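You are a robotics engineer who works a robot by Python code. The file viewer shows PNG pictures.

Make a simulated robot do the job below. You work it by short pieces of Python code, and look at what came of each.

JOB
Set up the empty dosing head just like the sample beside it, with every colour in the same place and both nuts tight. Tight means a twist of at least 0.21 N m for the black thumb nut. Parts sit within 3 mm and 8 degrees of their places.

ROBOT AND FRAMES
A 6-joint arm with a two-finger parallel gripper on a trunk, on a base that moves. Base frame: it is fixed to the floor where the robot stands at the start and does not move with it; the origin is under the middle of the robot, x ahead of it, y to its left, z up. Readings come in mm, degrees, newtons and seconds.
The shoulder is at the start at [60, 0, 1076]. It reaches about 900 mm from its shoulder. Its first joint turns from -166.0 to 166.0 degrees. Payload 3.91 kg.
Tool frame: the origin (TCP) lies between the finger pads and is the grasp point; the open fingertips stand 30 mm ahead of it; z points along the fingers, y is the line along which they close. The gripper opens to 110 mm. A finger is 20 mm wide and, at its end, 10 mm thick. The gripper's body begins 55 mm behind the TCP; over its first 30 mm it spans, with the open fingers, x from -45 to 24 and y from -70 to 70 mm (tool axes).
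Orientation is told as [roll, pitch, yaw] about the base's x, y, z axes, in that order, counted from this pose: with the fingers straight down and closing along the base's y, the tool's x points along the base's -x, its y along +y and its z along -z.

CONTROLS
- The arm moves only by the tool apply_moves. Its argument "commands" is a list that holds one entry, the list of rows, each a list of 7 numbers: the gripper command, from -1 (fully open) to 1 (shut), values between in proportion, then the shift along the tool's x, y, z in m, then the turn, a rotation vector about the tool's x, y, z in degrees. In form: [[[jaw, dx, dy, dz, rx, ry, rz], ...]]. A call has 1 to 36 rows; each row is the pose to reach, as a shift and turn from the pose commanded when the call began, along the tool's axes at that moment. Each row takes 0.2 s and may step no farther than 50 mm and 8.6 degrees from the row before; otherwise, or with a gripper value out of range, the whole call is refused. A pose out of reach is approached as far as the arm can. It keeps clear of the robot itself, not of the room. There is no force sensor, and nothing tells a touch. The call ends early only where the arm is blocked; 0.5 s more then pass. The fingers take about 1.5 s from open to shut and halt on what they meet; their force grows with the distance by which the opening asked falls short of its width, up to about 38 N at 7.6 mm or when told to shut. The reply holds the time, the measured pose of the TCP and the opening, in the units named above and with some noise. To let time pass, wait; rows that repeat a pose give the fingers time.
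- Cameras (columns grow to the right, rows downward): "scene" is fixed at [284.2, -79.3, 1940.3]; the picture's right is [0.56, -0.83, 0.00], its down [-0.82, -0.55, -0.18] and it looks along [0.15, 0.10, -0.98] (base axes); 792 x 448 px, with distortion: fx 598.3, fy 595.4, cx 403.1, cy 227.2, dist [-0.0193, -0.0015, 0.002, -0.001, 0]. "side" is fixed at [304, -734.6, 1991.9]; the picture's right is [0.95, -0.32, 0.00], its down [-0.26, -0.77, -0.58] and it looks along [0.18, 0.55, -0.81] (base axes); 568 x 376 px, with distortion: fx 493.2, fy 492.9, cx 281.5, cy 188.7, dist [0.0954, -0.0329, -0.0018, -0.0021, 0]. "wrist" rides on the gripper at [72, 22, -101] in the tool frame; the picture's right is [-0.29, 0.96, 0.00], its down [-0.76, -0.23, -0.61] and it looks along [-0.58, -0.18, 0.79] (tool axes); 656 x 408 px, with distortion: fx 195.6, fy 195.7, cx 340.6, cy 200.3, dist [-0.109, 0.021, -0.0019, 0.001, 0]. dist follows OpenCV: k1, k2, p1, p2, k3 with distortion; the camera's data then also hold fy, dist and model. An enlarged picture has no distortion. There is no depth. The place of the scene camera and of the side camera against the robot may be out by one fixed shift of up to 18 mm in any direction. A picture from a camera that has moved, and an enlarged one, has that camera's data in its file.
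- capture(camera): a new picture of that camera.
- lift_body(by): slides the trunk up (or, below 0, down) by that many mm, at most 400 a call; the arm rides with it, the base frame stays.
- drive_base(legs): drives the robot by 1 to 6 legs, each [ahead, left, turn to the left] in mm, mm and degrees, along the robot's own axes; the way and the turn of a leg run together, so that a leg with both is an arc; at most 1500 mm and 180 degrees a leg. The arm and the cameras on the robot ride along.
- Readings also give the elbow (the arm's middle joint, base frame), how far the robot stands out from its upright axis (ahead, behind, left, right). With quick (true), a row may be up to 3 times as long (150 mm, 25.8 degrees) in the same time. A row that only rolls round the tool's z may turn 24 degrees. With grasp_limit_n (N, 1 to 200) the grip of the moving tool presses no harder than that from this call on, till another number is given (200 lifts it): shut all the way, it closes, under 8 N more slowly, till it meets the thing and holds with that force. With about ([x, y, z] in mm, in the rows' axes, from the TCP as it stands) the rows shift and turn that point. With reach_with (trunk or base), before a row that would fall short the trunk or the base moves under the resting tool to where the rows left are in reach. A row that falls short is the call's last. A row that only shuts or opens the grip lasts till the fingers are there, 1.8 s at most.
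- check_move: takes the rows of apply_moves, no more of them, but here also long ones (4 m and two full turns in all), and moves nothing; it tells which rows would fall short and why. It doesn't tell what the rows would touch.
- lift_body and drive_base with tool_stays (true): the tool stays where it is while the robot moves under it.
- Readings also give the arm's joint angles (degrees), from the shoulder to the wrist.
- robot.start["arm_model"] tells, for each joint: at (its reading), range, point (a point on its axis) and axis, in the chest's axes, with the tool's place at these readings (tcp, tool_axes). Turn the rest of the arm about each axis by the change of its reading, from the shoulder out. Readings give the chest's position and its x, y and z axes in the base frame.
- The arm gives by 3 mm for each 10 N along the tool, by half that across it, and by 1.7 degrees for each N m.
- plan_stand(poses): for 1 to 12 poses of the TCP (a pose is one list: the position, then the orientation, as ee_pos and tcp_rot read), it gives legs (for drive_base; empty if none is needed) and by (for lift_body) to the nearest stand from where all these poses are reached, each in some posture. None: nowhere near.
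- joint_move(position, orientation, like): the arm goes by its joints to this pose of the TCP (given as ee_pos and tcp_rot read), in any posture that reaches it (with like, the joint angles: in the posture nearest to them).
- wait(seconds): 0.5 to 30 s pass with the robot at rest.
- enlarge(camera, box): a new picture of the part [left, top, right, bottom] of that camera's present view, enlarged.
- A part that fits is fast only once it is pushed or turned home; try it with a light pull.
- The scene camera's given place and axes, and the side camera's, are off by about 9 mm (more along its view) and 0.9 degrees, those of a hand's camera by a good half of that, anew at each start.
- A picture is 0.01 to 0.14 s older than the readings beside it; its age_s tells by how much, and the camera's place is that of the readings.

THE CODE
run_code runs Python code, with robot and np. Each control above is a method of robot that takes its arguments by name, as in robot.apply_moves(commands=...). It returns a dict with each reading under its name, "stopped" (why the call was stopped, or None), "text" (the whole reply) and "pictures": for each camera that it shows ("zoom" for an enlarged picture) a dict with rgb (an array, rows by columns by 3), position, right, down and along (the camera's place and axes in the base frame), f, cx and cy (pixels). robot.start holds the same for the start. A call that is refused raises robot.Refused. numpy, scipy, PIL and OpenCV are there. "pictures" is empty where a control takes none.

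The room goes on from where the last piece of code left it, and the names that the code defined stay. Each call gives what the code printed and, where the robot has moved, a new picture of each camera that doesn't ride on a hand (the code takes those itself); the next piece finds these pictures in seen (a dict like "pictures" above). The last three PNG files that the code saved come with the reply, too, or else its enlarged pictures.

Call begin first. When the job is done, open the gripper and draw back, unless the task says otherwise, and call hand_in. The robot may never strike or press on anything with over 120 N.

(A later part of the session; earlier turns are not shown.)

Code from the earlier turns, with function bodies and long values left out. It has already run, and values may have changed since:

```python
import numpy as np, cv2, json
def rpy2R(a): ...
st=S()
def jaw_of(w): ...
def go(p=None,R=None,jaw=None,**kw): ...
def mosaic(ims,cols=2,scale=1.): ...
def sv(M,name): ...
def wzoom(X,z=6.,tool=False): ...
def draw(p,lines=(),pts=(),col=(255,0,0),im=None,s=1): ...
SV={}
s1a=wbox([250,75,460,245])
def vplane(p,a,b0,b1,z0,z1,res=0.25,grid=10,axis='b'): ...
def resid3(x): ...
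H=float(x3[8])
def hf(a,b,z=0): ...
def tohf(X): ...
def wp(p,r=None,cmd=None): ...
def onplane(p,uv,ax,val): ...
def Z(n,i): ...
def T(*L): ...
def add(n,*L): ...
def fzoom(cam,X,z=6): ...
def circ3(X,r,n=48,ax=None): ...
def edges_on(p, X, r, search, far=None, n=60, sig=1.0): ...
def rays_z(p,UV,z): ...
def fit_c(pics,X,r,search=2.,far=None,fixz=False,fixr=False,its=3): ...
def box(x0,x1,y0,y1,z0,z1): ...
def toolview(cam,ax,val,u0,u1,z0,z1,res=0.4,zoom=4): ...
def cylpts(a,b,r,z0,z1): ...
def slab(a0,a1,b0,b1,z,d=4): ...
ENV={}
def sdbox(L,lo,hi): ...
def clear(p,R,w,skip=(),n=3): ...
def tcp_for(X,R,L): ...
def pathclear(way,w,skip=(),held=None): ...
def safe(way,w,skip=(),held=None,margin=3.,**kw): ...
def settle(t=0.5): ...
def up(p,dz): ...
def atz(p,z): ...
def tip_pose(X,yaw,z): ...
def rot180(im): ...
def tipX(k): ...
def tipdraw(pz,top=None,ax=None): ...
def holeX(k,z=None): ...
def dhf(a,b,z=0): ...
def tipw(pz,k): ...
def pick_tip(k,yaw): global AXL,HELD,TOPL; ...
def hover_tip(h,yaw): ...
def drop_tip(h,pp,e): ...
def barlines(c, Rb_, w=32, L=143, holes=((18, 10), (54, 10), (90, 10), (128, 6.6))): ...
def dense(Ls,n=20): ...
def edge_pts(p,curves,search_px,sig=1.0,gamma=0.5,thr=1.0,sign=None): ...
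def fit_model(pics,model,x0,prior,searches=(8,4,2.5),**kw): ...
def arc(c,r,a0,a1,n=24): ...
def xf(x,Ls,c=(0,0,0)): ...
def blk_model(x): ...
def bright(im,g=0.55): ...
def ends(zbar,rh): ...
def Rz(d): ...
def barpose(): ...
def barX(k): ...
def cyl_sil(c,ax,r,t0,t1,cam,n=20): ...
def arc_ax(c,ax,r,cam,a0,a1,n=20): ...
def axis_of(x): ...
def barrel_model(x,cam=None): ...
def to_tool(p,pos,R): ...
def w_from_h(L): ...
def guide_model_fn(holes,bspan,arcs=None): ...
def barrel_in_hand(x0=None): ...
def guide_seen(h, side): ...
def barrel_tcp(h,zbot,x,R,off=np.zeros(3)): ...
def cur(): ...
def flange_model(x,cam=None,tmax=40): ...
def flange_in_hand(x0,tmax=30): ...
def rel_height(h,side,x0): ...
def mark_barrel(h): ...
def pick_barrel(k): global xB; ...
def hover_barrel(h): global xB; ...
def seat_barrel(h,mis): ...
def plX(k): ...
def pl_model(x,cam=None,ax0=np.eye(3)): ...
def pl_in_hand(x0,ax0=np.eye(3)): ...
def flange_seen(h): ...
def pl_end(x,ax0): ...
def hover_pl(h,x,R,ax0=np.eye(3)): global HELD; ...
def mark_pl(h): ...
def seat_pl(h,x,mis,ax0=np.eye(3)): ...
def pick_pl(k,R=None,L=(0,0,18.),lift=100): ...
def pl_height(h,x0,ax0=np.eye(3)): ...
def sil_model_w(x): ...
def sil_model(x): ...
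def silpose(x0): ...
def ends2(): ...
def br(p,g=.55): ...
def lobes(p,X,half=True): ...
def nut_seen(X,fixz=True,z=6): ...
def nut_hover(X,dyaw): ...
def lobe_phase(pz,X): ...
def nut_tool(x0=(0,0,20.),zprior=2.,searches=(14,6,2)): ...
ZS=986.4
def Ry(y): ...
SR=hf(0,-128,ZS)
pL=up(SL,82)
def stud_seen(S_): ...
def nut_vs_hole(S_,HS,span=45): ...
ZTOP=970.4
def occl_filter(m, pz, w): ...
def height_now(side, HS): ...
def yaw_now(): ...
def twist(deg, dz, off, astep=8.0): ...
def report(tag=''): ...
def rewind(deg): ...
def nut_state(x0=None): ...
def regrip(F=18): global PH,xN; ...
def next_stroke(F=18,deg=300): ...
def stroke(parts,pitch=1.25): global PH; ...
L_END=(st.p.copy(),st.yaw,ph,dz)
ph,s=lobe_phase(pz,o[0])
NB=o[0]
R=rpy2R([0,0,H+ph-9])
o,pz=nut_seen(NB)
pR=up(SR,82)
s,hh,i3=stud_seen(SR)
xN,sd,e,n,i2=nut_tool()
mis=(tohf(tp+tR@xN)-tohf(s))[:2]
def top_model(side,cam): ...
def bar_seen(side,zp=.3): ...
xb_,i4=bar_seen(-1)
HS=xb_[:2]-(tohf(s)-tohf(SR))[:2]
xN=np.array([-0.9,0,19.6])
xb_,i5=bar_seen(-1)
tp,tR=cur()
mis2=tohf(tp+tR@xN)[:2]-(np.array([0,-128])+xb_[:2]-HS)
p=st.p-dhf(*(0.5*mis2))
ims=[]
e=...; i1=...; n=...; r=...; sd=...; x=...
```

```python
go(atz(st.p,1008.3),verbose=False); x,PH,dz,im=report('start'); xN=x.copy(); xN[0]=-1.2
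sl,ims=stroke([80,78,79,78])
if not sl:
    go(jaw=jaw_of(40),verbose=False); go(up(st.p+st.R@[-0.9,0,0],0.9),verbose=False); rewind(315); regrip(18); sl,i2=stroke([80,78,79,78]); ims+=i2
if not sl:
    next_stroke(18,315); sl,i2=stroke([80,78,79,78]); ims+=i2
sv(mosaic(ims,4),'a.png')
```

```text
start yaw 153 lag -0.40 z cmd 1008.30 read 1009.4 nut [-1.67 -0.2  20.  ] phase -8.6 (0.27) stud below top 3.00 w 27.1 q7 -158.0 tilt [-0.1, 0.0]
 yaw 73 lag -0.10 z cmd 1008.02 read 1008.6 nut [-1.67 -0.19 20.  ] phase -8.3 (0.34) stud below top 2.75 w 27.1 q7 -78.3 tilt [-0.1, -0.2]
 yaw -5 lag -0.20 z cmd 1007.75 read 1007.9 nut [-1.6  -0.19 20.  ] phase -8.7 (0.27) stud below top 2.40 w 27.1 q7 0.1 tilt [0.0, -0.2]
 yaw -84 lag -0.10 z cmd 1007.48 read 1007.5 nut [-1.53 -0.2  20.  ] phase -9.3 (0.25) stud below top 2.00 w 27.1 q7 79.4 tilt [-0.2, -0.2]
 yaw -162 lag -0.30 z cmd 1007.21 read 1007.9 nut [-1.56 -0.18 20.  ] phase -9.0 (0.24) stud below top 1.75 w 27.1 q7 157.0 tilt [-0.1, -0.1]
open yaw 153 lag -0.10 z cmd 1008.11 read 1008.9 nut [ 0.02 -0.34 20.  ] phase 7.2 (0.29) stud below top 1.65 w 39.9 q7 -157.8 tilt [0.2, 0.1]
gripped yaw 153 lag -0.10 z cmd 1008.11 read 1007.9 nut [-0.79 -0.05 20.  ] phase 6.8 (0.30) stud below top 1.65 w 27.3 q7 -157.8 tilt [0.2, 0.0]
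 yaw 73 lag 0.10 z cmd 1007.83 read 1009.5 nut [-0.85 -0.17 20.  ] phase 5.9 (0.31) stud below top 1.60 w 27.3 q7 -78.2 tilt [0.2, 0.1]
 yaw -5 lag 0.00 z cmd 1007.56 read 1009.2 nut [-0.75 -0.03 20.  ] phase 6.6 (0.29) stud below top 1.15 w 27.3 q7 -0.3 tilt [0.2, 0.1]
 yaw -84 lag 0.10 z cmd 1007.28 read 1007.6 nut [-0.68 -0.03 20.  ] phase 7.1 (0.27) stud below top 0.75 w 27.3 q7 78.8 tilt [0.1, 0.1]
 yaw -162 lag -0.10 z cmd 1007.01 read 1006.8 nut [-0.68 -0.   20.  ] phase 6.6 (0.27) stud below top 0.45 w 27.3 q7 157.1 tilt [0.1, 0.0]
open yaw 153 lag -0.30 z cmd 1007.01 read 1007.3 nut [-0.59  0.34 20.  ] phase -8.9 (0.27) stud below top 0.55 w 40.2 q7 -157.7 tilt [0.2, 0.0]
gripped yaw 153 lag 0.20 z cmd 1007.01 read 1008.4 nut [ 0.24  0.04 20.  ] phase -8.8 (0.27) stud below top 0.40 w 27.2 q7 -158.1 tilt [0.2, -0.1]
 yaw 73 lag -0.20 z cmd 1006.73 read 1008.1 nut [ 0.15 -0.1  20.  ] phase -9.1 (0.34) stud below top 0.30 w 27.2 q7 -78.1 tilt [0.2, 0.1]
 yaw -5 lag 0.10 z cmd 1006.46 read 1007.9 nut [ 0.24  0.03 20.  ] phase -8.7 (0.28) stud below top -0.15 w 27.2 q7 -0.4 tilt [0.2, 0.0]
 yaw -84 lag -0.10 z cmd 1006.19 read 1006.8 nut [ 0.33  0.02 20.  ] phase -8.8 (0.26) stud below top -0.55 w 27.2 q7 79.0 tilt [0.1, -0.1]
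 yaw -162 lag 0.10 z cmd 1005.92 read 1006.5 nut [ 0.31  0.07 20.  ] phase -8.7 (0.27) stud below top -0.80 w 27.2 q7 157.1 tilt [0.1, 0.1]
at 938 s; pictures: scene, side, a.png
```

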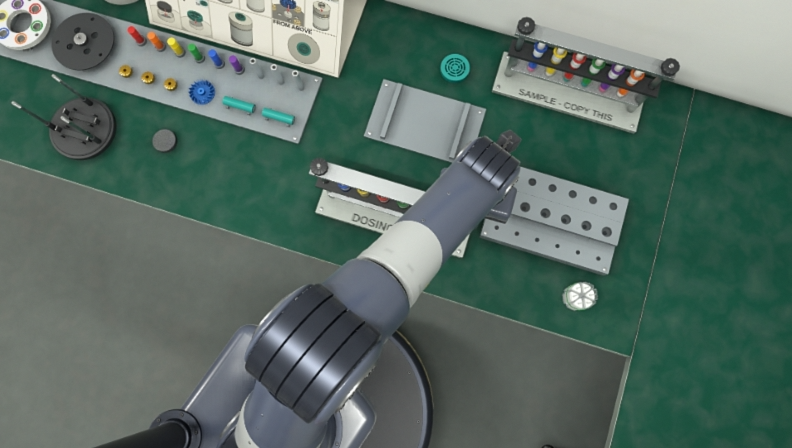

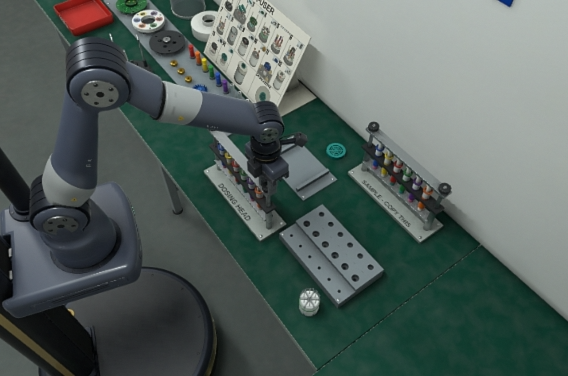

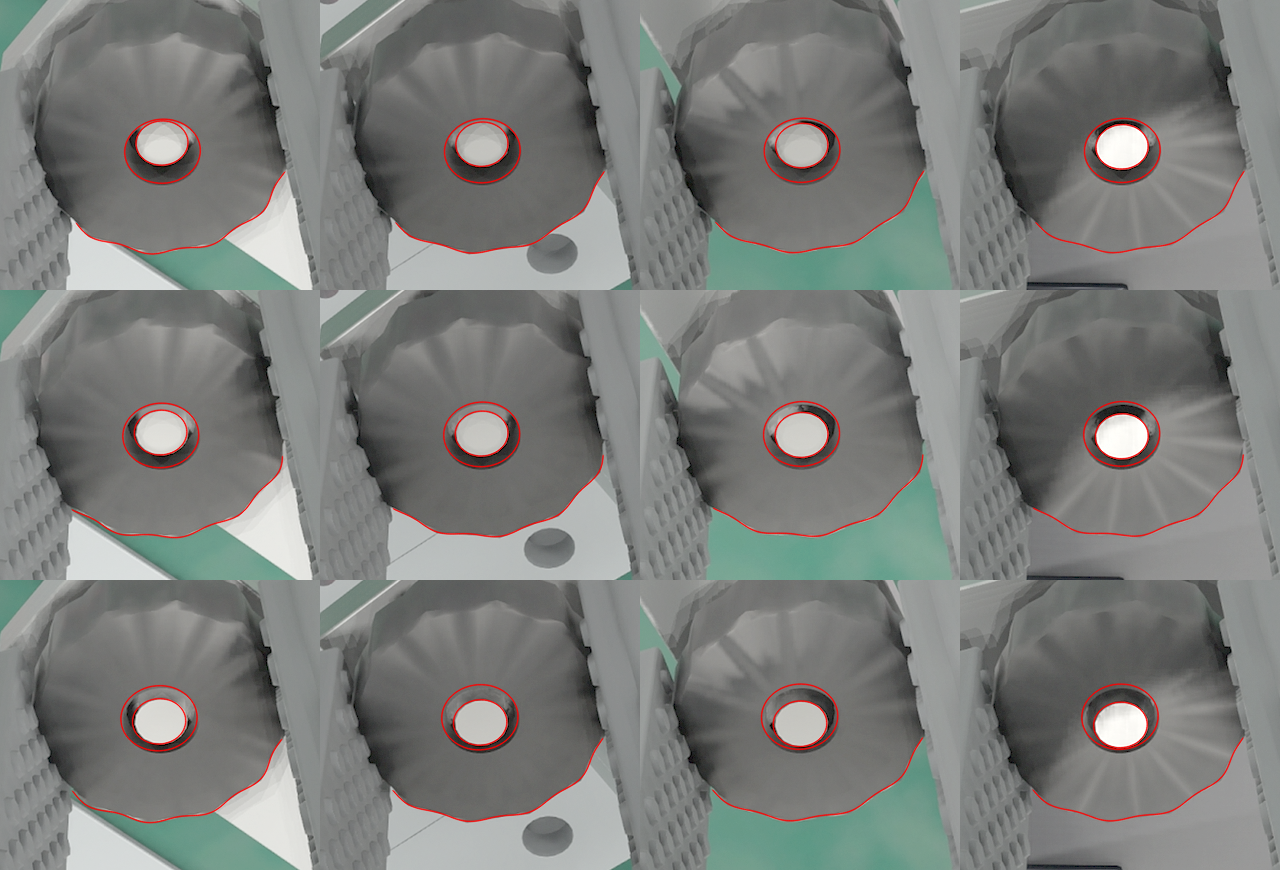

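```python
next_stroke(18,315); sl,ims=stroke([40,40,40,40,40,40,38,37])
if not sl:
    next_stroke(18,315); ph0=PH; sl,ims=stroke([12]*26)
print(sl,ph0,PH)
sv(mosaic(ims[-4:],4),'a.png')
```

```text
open yaw 153 lag -0.10 z cmd 1005.92 read 1006.8 nut [ 0.27 -0.55 20.  ] phase 6.8 (0.29) stud below top -0.60 w 40.1 q7 -158.2 tilt [-0.3, -0.1]
gripped yaw 153 lag -0.20 z cmd 1005.92 read 1004.8 nut [-0.36 -0.1  20.  ] phase 6.5 (0.27) stud below top -0.45 w 27.1 q7 -158.0 tilt [0.0, -0.1]
 yaw 113 lag 0.00 z cmd 1005.78 read 1004.7 nut [-0.38 -0.09 20.  ] phase 6.6 (0.28) stud below top -0.60 w 27.1 q7 -118.2 tilt [0.0, -0.1]
 yaw 73 lag 0.00 z cmd 1005.64 read 1004.6 nut [-0.43 -0.21 20.  ] phase 6.4 (0.33) stud below top -0.60 w 27.1 q7 -78.2 tilt [0.0, -0.2]
 yaw 33 lag -0.30 z cmd 1005.50 read 1004.4 nut [-0.3  -0.06 20.  ] phase 6.7 (0.27) stud below top -1.00 w 27.1 q7 -37.8 tilt [0.0, -0.2]
 yaw -7 lag -0.10 z cmd 1005.36 read 1004.3 nut [-0.35 -0.11 20.  ] phase 6.7 (0.29) stud below top -1.05 w 27.1 q7 2.2 tilt [-0.1, -0.1]
 yaw -47 lag 0.00 z cmd 1005.22 read 1005.2 nut [-0.35 -0.09 20.  ] phase 6.9 (0.29) stud below top -1.20 w 27.1 q7 42.2 tilt [0.0, -0.2]
 yaw -87 lag -0.10 z cmd 1005.09 read 1005.1 nut [-0.36 -0.06 20.  ] phase 8.0 (0.31) stud below top -1.30 w 27.1 q7 82.3 tilt [-0.1, -0.2]
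 yaw -125 lag -0.20 z cmd 1004.95 read 1005.0 nut [-0.3  -0.12 20.  ] phase 6.3 (0.26) stud below top -1.50 w 27.1 q7 120.2 tilt [-0.2, -0.1]
 yaw -162 lag 0.20 z cmd 1004.82 read 1004.9 nut [-0.29 -0.08 20.  ] phase 6.5 (0.24) stud below top -1.65 w 27.1 q7 156.7 tilt [-0.1, -0.2]
open yaw 153 lag 0.00 z cmd 1004.82 read 1006.3 nut [-0.1   0.46 20.  ] phase -9.0 (0.27) stud below top -1.70 w 40.3 q7 -158.0 tilt [0.0, 0.0]
gripped yaw 153 lag 0.00 z cmd 1004.82 read 1006.2 nut [-0.22  0.01 20.  ] phase -8.6 (0.26) stud below top -1.70 w 26.9 q7 -158.0 tilt [0.1, -0.1]
 yaw 141 lag 0.00 z cmd 1004.78 read 1006.1 nut [-0.24 -0.   20.  ] phase -8.5 (0.27) stud below top -1.75 w 26.9 q7 -146.1 tilt [0.1, 0.0]
 yaw 129 lag -0.20 z cmd 1004.74 read 1006.1 nut [-0.26  0.01 20.  ] phase -8.4 (0.28) stud below top -1.75 w 26.9 q7 -133.8 tilt [0.1, -0.1]
 yaw 117 lag -0.20 z cmd 1004.70 read 1006.0 nut [-0.26  0.02 20.  ] phase -8.2 (0.29) stud below top -1.80 w 26.9 q7 -121.8 tilt [0.1, 0.0]
 yaw 105 lag -0.20 z cmd 1004.66 read 1006.0 nut [-0.27 -0.01 20.  ] phase -8.5 (0.29) stud below top -1.80 w 26.9 q7 -109.8 tilt [0.1, 0.0]
 yaw 93 lag 0.10 z cmd 1004.62 read 1006.0 nut [-0.22  0.05 20.  ] phase -8.2 (0.30) stud below top -1.95 w 26.9 q7 -98.1 tilt [0.1, -0.1]
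 yaw 81 lag 0.20 z cmd 1004.57 read 1005.9 nut [-0.2   0.05 20.  ] phase -8.0 (0.30) stud below top -2.05 w 26.9 q7 -86.2 tilt [0.1, -0.1]
 yaw 69 lag -0.20 z cmd 1004.53 read 1005.9 nut [-0.29 -0.06 20.  ] phase -8.5 (0.32) stud below top -1.90 w 26.9 q7 -74.0 tilt [0.2, 0.0]
 yaw 57 lag 0.20 z cmd 1004.49 read 1005.8 nut [-0.22  0.   20.  ] phase -8.7 (0.29) stud below top -2.05 w 26.9 q7 -62.3 tilt [0.1, 0.0]
 yaw 45 lag -0.20 z cmd 1004.45 read 1005.8 nut [-0.21 -0.05 20.  ] phase -8.6 (0.30) stud below top -2.10 w 26.9 q7 -49.9 tilt [0.1, 0.0]
 yaw 33 lag -0.40 z cmd 1004.41 read 1005.7 nut [-0.17  0.02 20.  ] phase -8.3 (0.28) stud below top -2.25 w 26.9 q7 -37.8 tilt [0.0, 0.0]
 yaw 21 lag -0.10 z cmd 1004.37 read 1005.6 nut [-0.14 -0.02 20.  ] phase -8.4 (0.20) stud below top -2.25 w 26.9 q7 -26.1 tilt [0.1, 0.1]
 yaw 9 lag -0.10 z cmd 1004.32 read 1005.6 nut [-0.19 -0.05 20.  ] phase -9.5 (0.28) stud below top -2.20 w 26.9 q7 -14.1 tilt [0.2, 0.1]
 yaw -3 lag 0.30 z cmd 1004.28 read 1005.6 nut [-0.22  0.03 20.  ] phase -8.1 (0.28) stud below top -2.20 w 26.9 q7 -2.5 tilt [0.1, 0.2]
 yaw -15 lag -0.10 z cmd 1004.24 read 1005.5 nut [-0.21  0.03 20.  ] phase -8.3 (0.29) stud below top -2.25 w 26.9 q7 9.8 tilt [0.2, 0.1]
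 yaw -27 lag 0.10 z cmd 1004.20 read 1005.5 nut [-0.2   0.01 20.  ] phase -8.4 (0.28) stud below top -2.30 w 26.9 q7 21.7 tilt [0.2, 0.0]
 yaw -39 lag 0.30 z cmd 1004.16 read 1005.5 nut [-0.23  0.04 20.  ] phase -8.5 (0.31) stud below top -2.25 w 26.9 q7 33.5 tilt [0.2, 0.1]
 yaw -51 lag 0.10 z cmd 1004.12 read 1005.5 nut [-0.23 -0.02 20.  ] phase -8.4 (0.31) stud below top -2.30 w 26.9 q7 45.6 tilt [0.2, 0.1]
 yaw -63 lag 0.30 z cmd 1004.08 read 1005.4 nut [-0.23  0.02 20.  ] phase -7.5 (0.31) stud below top -2.35 w 26.9 q7 57.6 tilt [0.2, 0.1]
 yaw -75 lag 0.40 z cmd 1004.03 read 1005.2 nut [-0.15  0.15 20.  ] phase -8.6 (0.24) stud below top -2.50 w 26.9 q7 69.5 tilt [0.2, 0.0]
 yaw -87 lag 0.30 z cmd 1003.99 read 1005.2 nut [-0.1  -0.02 20.  ] phase -8.5 (0.30) stud below top -2.45 w 26.9 q7 81.6 tilt [0.1, 0.1]
 yaw -99 lag 0.30 z cmd 1003.95 read 1005.2 nut [ 0.02 -0.02 20.  ] phase -9.0 (0.27) stud below top -2.50 w 27.0 q7 93.5 tilt [0.1, 0.1]
 yaw -111 lag 0.30 z cmd 1003.91 read 1005.2 nut [ 0.11 -0.04 20.  ] phase -9.9 (0.25) stud below top -2.55 w 27.0 q7 105.6 tilt [0.1, 0.0]
 yaw -123 lag 0.50 z cmd 1003.87 read 1005.1 nut [ 0.32 -0.05 20.  ] phase -11.7 (0.25) stud below top -2.55 w 27.1 q7 117.5 tilt [0.0, -0.1]
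 yaw -135 lag 0.10 z cmd 1003.83 read 1005.2 nut [ 0.94  0.05 20.  ] phase 7.7 (0.29) stud below top -2.65 w 28.8 q7 129.9 tilt [-0.1, -0.3]
slipped or stiff -10.6 0.1
True -8.618633322860934 7.682917507470642
at 995 s; pictures: scene, side, a.png
```

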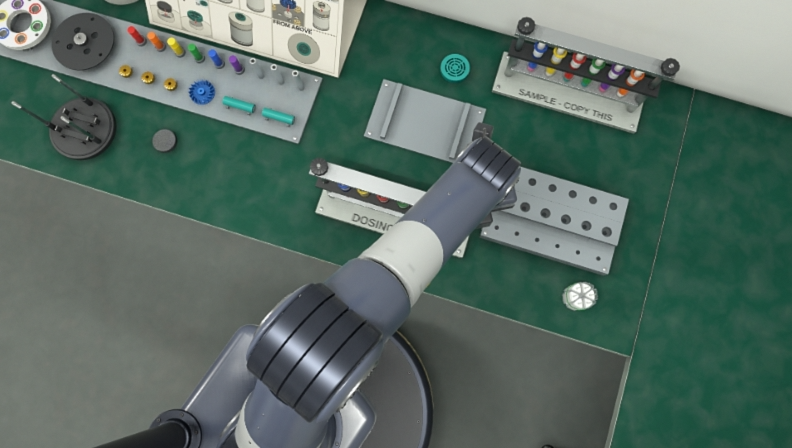

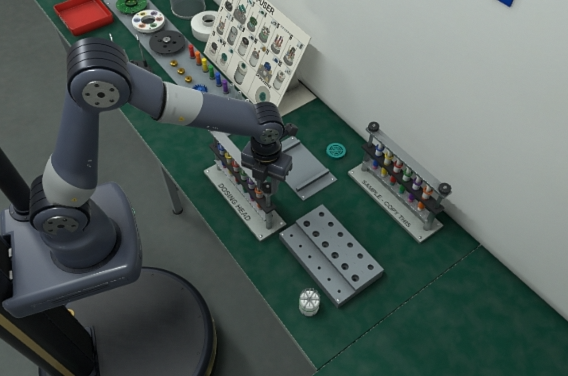

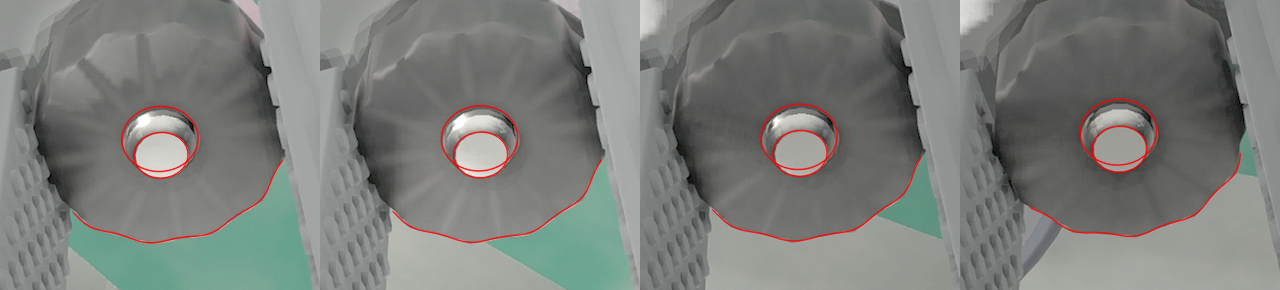

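```python
def finish(F,back):
    i0=next_stroke(F,back); ph0=PH; tot=0
    for i in range(16):
        twist(4,0.01,[xN[0]*0.7,0]); r0=st.last; l0=(r0['tcp_rot'][2]-st.yaw+180)%360-180
        x,ph,dz,im=report('lag at once %.2f'%l0); tot+=4; slip=(ph0-ph+15)%30-15; lag=(st.last['tcp_rot'][2]-st.yaw+180)%360-180
        print('   nut turned %.1f slip %.1f'%(tot-slip-lag,slip))
        if slip>4 or lag>=0.95: break
    return im
sv(finish(28,180+13.7),'a.png')
```

```text
open yaw 59 lag -0.30 z cmd 1003.83 read 1005.4 nut [ 0.37 -0.19 20.  ] phase -9.8 (0.32) stud below top -2.55 w 40.1 q7 -63.5 tilt [0.1, 0.1]
gripped yaw 59 lag -0.10 z cmd 1003.83 read 1006.2 nut [ 0.56  0.19 20.  ] phase -10.0 (0.31) stud below top -2.70 w 27.3 q7 -63.8 tilt [0.1, -0.1]
lag at once 1.00 yaw 55 lag 0.70 z cmd 1003.82 read 1006.2 nut [ 0.55  0.15 20.  ] phase -10.0 (0.28) stud below top -2.75 w 27.3 q7 -60.6 tilt [0.0, -0.1]
   nut turned 3.4 slip -0.1
lag at once 0.90 yaw 51 lag 0.50 z cmd 1003.81 read 1006.2 nut [ 0.48  0.17 20.  ] phase -9.8 (0.27) stud below top -2.70 w 27.3 q7 -56.3 tilt [0.1, 0.0]
   nut turned 7.7 slip -0.2
lag at once 1.20 yaw 47 lag 0.70 z cmd 1003.80 read 1006.2 nut [ 0.52  0.11 20.  ] phase -10.1 (0.27) stud below top -2.70 w 27.3 q7 -52.6 tilt [0.1, 0.0]
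   nut turned 11.2 slip 0.1
lag at once 0.90 yaw 43 lag 0.50 z cmd 1003.79 read 1006.2 nut [ 0.52  0.07 20.  ] phase -10.7 (0.30) stud below top -2.65 w 27.4 q7 -48.3 tilt [0.2, 0.2]
   nut turned 14.8 slip 0.7
lag at once 0.90 yaw 39 lag 0.40 z cmd 1003.78 read 1006.2 nut [ 0.52  0.06 20.  ] phase -10.5 (0.30) stud below top -2.60 w 27.4 q7 -44.2 tilt [0.1, 0.2]
   nut turned 19.2 slip 0.4
lag at once 0.80 yaw 35 lag 0.40 z cmd 1003.77 read 1006.1 nut [ 0.19  0.1  20.  ] phase -13.2 (0.32) stud below top -2.60 w 27.5 q7 -40.2 tilt [0.1, 0.2]
   nut turned 20.4 slip 3.2
lag at once 0.70 yaw 31 lag 0.40 z cmd 1003.76 read 1006.1 nut [ 0.78  0.22 20.  ] phase 13.7 (0.27) stud below top -2.85 w 28.2 q7 -36.3 tilt [0.1, -0.2]
   nut turned 21.3 slip 6.3
at 1008 s; pictures: scene, side, a.png
```

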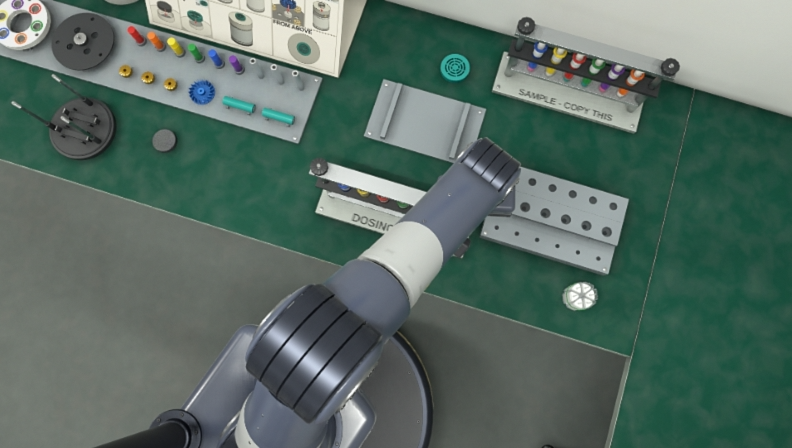

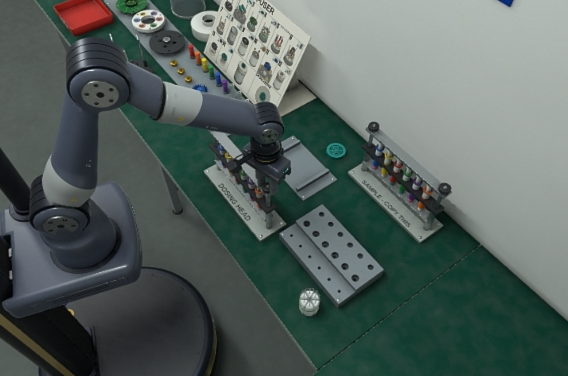

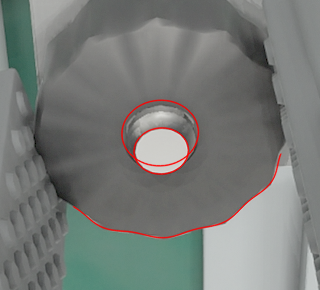

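```python
go(jaw=jaw_of(42),verbose=False); x,ph,dz,im=report('open'); R_END=(st.p.copy(),st.yaw,ph,dz)
L0=[];L1=[]
for i in range(10):
    twist(4,0.0,[0,0]); L0.append((st.last['tcp_rot'][2]-st.yaw+180)%360-180); settle(); L1.append((st.last['tcp_rot'][2]-st.yaw+180)%360-180)
print(np.array(L0),np.mean(L0)); print(np.array(L1),np.mean(L1))
sv(im,'a.png')
```

```text
open yaw 31 lag -0.10 z cmd 1003.76 read 1005.8 nut [ 0.15  0.28 20.  ] phase 13.4 (0.29) stud below top -2.75 w 42.1 q7 -35.8 tilt [0.1, -0.1]
[ 0.   0.1  0.1  0.1 -0.2  0.3  0.  -0.1  0.1  0.3] 0.07000000000001308
[ 0.   0.2  0.1  0.2 -0.2  0.3  0.  -0.1  0.2  0.3] 0.10000000000001137
at 1020 s; pictures: scene, side, a.png
```

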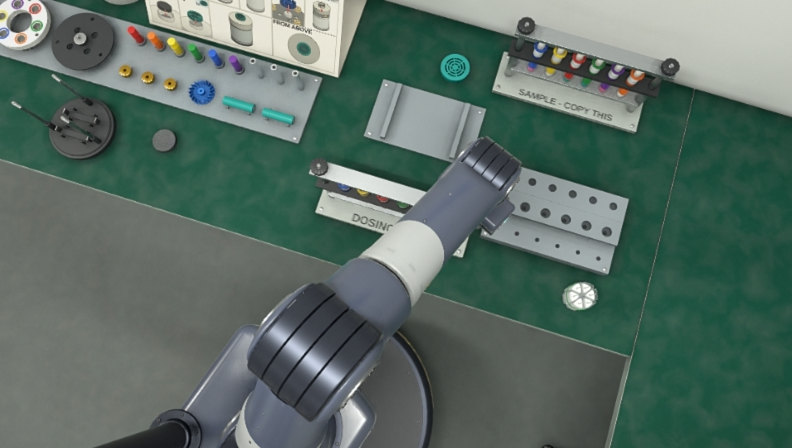

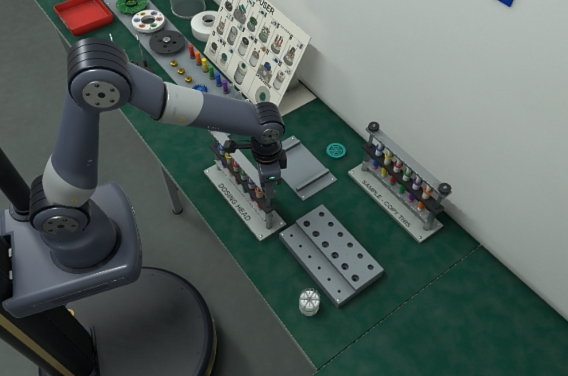

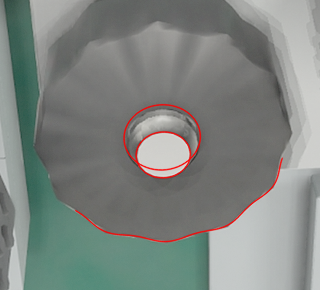

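```python
def world_phase():
    x,ph,amp,dz,im=nut_state(); return (st.last['tcp_rot'][2]-ph)%30
def proof(F=26,steps=(1.5,1.5)):
    settle(); a0=np.mean([world_phase() for i in range(3)]); regrip(F); y0=st.yaw
    for d in steps:
        twist(d,0,[0,0]); l0=(st.last['tcp_rot'][2]-st.yaw+180)%360-180; settle(); l1=(st.last['tcp_rot'][2]-st.yaw+180)%360-180
        print('   wind-up at once %.2f, after 0.5 s %.2f'%(l0,l1))
    settle(2.); print('   after 2.5 s %.2f'%((st.last['tcp_rot'][2]-st.yaw+180)%360-180))
    go(jaw=jaw_of(42),verbose=False); rewind(y0-st.yaw); settle(); a1=np.mean([world_phase() for i in range(3)])
    print('nut moved clockwise by %.1f deg'%((a0-a1+15)%30-15))
rewind(38.4-st.yaw); proof()
```

```text
open yaw 38 lag 0.00 z cmd 1003.76 read 1006.1 nut [ 0.82  0.08 20.  ] phase -8.9 (0.30) stud below top -2.70 w 42.1 q7 -43.5 tilt [-0.1, 0.0]
gripped yaw 38 lag 0.20 z cmd 1003.76 read 1005.5 nut [-0.12  0.01 20.  ] phase -9.0 (0.29) stud below top -2.60 w 27.3 q7 -43.6 tilt [-0.1, 0.1]
   wind-up at once 1.00, after 0.5 s 0.60
   wind-up at once 1.10, after 0.5 s 0.70
   after 2.5 s 0.30
nut moved clockwise by 1.3 deg
at 1029 s; pictures: scene, side, 1825_zoom.png, 1826_zoom.png, 1827_zoom.png
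```

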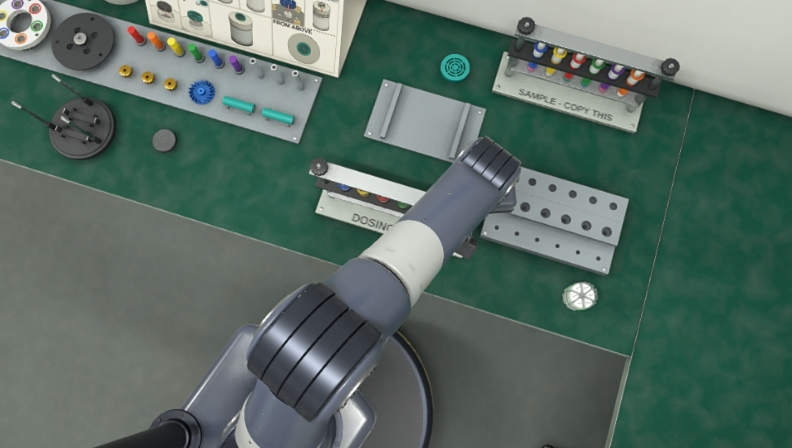

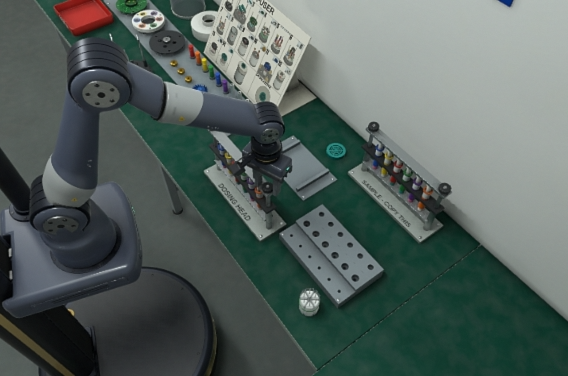

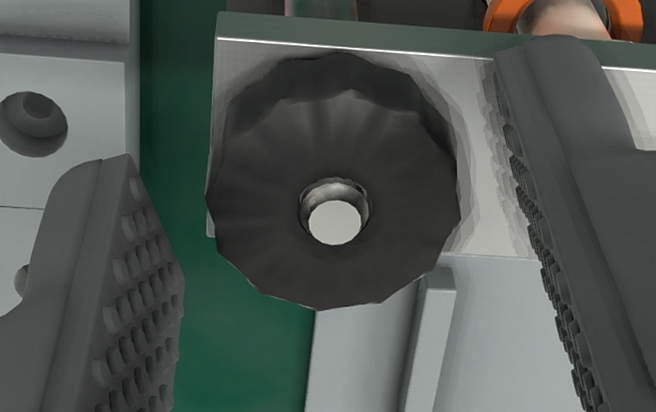

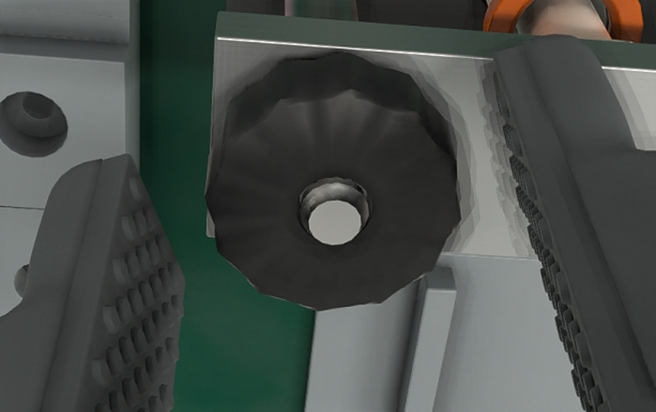

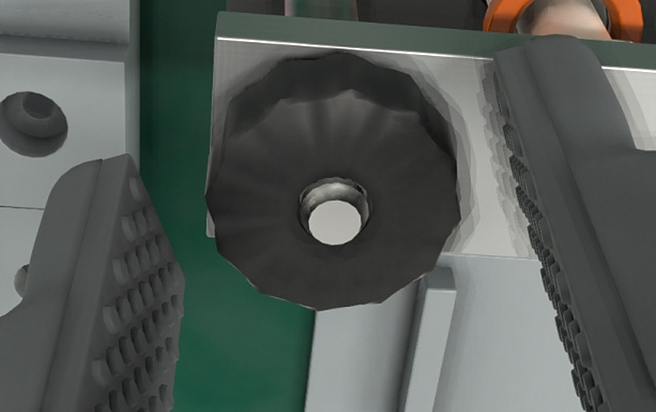

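```python
ENV['nutR']=cylpts(0,-128,15,970,987)
go(up(st.p,20),step=5,verbose=False)
pl_,yl,_,_=L_END; st.yaw=yl+4.5
safe([(atz(st.p,1060),st.R),(atz(pl_,1060),Ry(st.yaw)),(up(pl_,20),Ry(st.yaw))],42,margin=2)
settle(); sv(wzoom([0,0,35],5,tool=True),'a.png')
go(pl_,step=4); x,ph,dz,im=report('open'); assert np.hypot(x[0],x[1])<2
proof()
sv(im,'b.png')
```

```text
clearance (9.2, 'nutL', 'ftip')
t 1034.0 pos [437.6, 207.8, 1026.0] rot [0.0, 0.1, -48.9] err [-0.87  1.62  1.9 ] [ 0.08  0.07 -0.1 ] w 41.9 q [-28.5, 28.0, 0.0, 89.4, 0.1, 62.6, 77.3]
t 1035.8 pos [437.4, 205.9, 1005.2] rot [0.1, 0.1, -48.8] err [-1.07 -0.28  1.1 ] [ 0.14 -0.01 -0.  ] w 41.9 q [-28.5, 29.7, 0.0, 90.7, 0.2, 59.5, 77.1]
open yaw -49 lag 0.00 z cmd 1004.10 read 1005.2 nut [-0.15  0.76 20.  ] phase 6.5 (0.27) stud below top -2.60 w 41.9 q7 77.1 tilt [0.1, 0.1]
open yaw -49 lag 0.00 z cmd 1004.10 read 1005.3 nut [-0.12  0.73 20.  ] phase 6.5 (0.27) stud below top -2.60 w 41.9 q7 77.1 tilt [0.1, 0.1]
gripped yaw -49 lag 0.00 z cmd 1004.10 read 1006.4 nut [-0.25  0.29 20.  ] phase 6.6 (0.27) stud below top -2.65 w 26.9 q7 77.2 tilt [-0.1, 0.1]
   wind-up at once 0.90, after 0.5 s 0.60
   wind-up at once 1.00, after 0.5 s 0.50
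   after 2.5 s 0.30
nut moved clockwise by 1.6 deg
at 1045 s; pictures: scene, side, a.png, b.png
```

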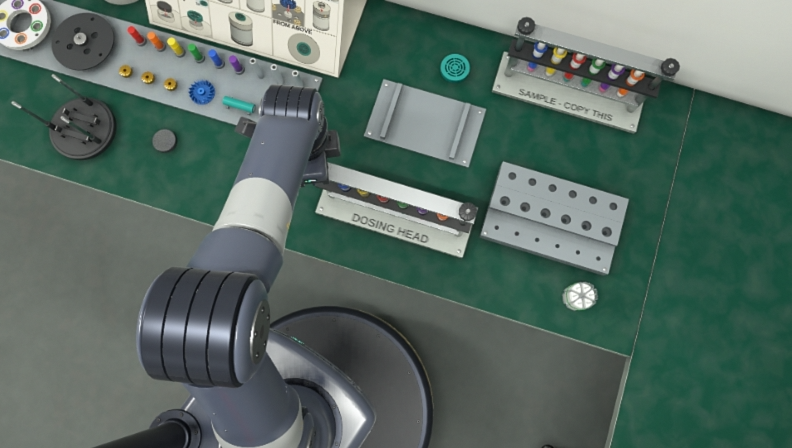

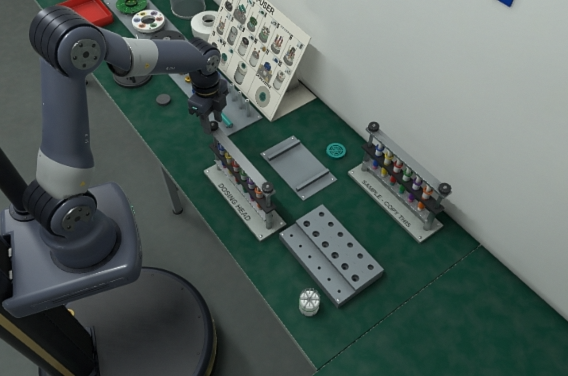

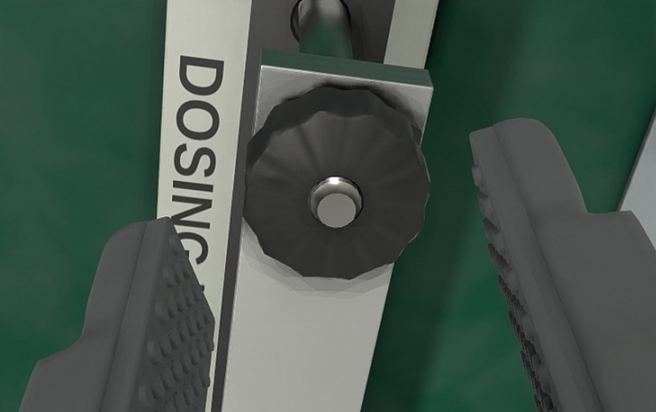

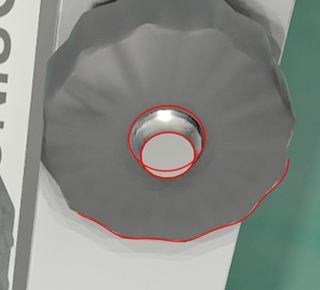

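```python
go(up(st.p,20),step=5,verbose=False)
safe([(atz(st.p,1075),st.R),(hf(-60,0,1075),rpy2R([0,0,H]),-1),(hf(-110,0,1070),rpy2R([0,-20,H])),(hf(-125,-10,1060),rpy2R([0,-32,H]))],42,margin=5); settle()
pz=wzoom(hf(0,0,905),1.9)
mine=vplane(pz,0,160,-160,790,1005,0.3)
samp=vplane(wp(s1a,SV['s1']['r'],SV['s1']['cmd'][0]),352,-100,-420,790,1005,0.3)
sv(mosaic([mine,samp],1),'a.png')
go(hf(-110,0,1100),rpy2R([0,-15,H]),astep=4); go([300,-150,1200],rpy2R([0,0,0]),astep=5); go([258,-223,1208])
settle()
sv(mosaic([fzoom('side',hf(0,0,900),3.8),fzoom('side',hf(352,-258,900),3.8)],2,1.3),'b.png')
now=robot.capture(camera='scene')['pictures']['scene']['rgb']; st0=robot.start['pictures']['scene']['rgb']
d=np.abs(cv2.GaussianBlur(now,(0,0),1).astype(int)-cv2.GaussianBlur(st0,(0,0),1)).max(2); sv(mosaic([now,np.dstack([np.clip(d*4,0,255).astype(np.uint8)]*3)],1),'c.png')
```

```text
clearance (16.6, 'nutL', 'ftip')
t 1050.5 pos [358.2, 37.0, 1061.1] rot [-0.2, -31.9, 16.5] err [-0.44 -1.04  1.1 ] [-0.19  0.05 -0.28] w 110.0 q [-1.9, -7.9, 0.0, 128.4, 15.4, 29.4, -26.0]
t 1052.4 pos [370.2, 51.5, 1102.2] rot [0.1, -15.1, 16.8] err [ 0.06 -0.42  2.2 ] [ 0.12 -0.07  0.15] w 110.0 q [-7.7, -2.6, 0.0, 111.6, 3.0, 56.2, -10.3]
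t 1054.0 pos [299.4, -150.7, 1202.1] rot [0.2, -0.3, -0.1] err [-0.6 -0.7  2.1] [ 0.2 -0.3 -0.1] w 110.0 q [32.3, -3.9, 0.0, 93.8, 0.4, 89.9, -32.1]
t 1055.1 pos [256.5, -223.8, 1208.9] rot [0.0, 0.0, -0.1] err [-1.5 -0.8  0.9] [-0.   0.  -0.1] w 110.0 q [48.6, -1.3, 0.0, 90.3, 0.0, 91.0, -48.6]
at 1056 s; pictures: scene, side, a.png, b.png, c.png
```

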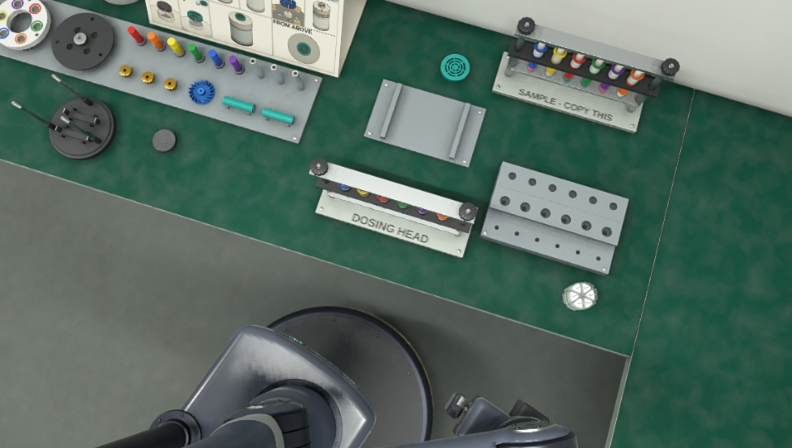

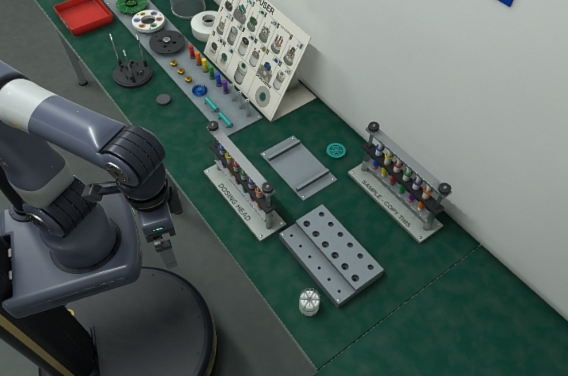

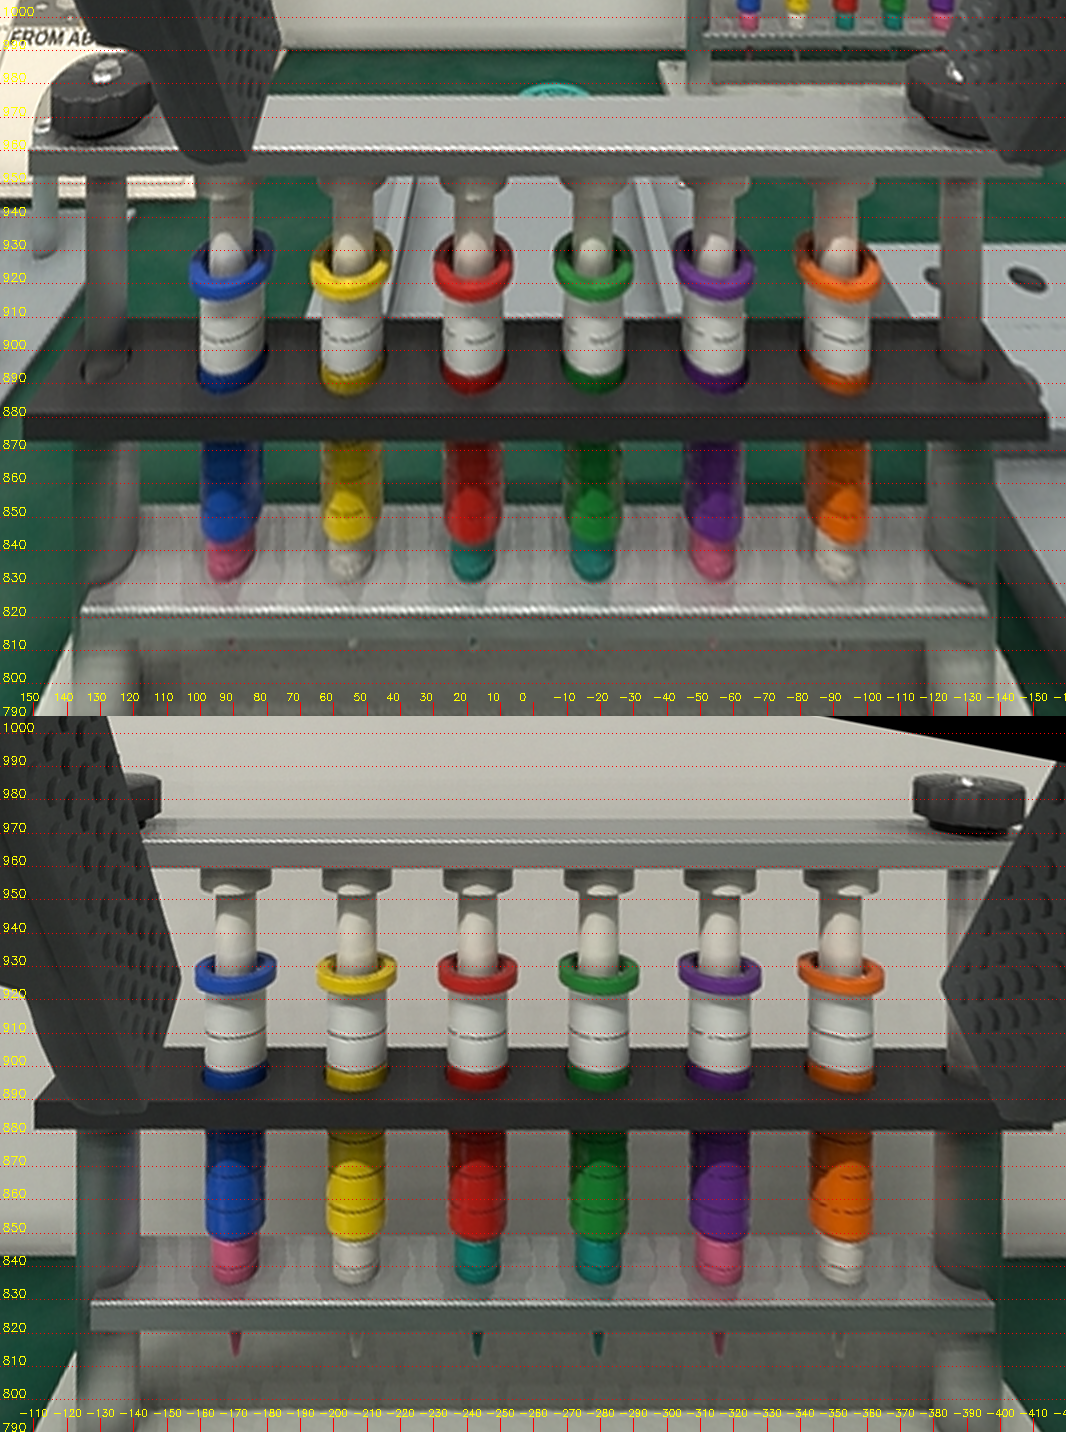

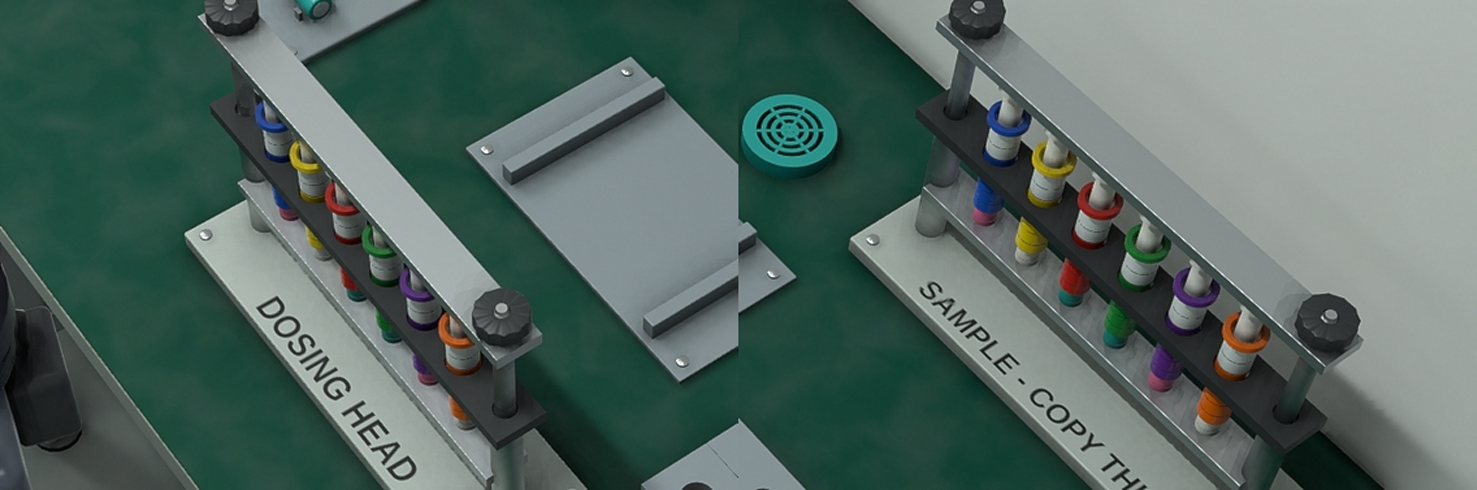

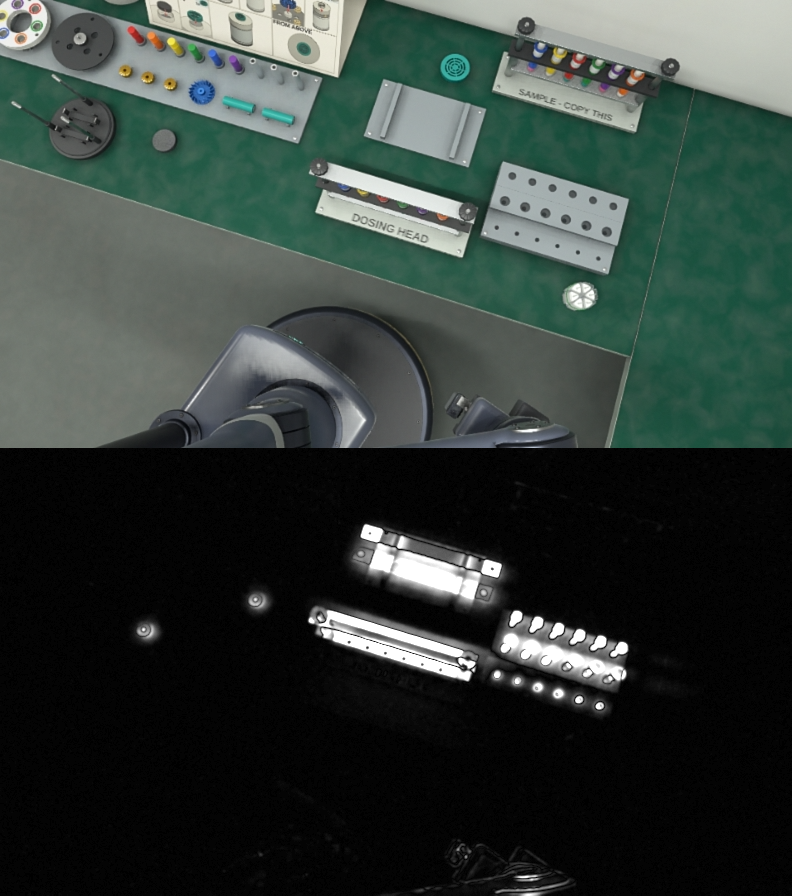

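Request:
hand_in()

```text
Handed in.
```

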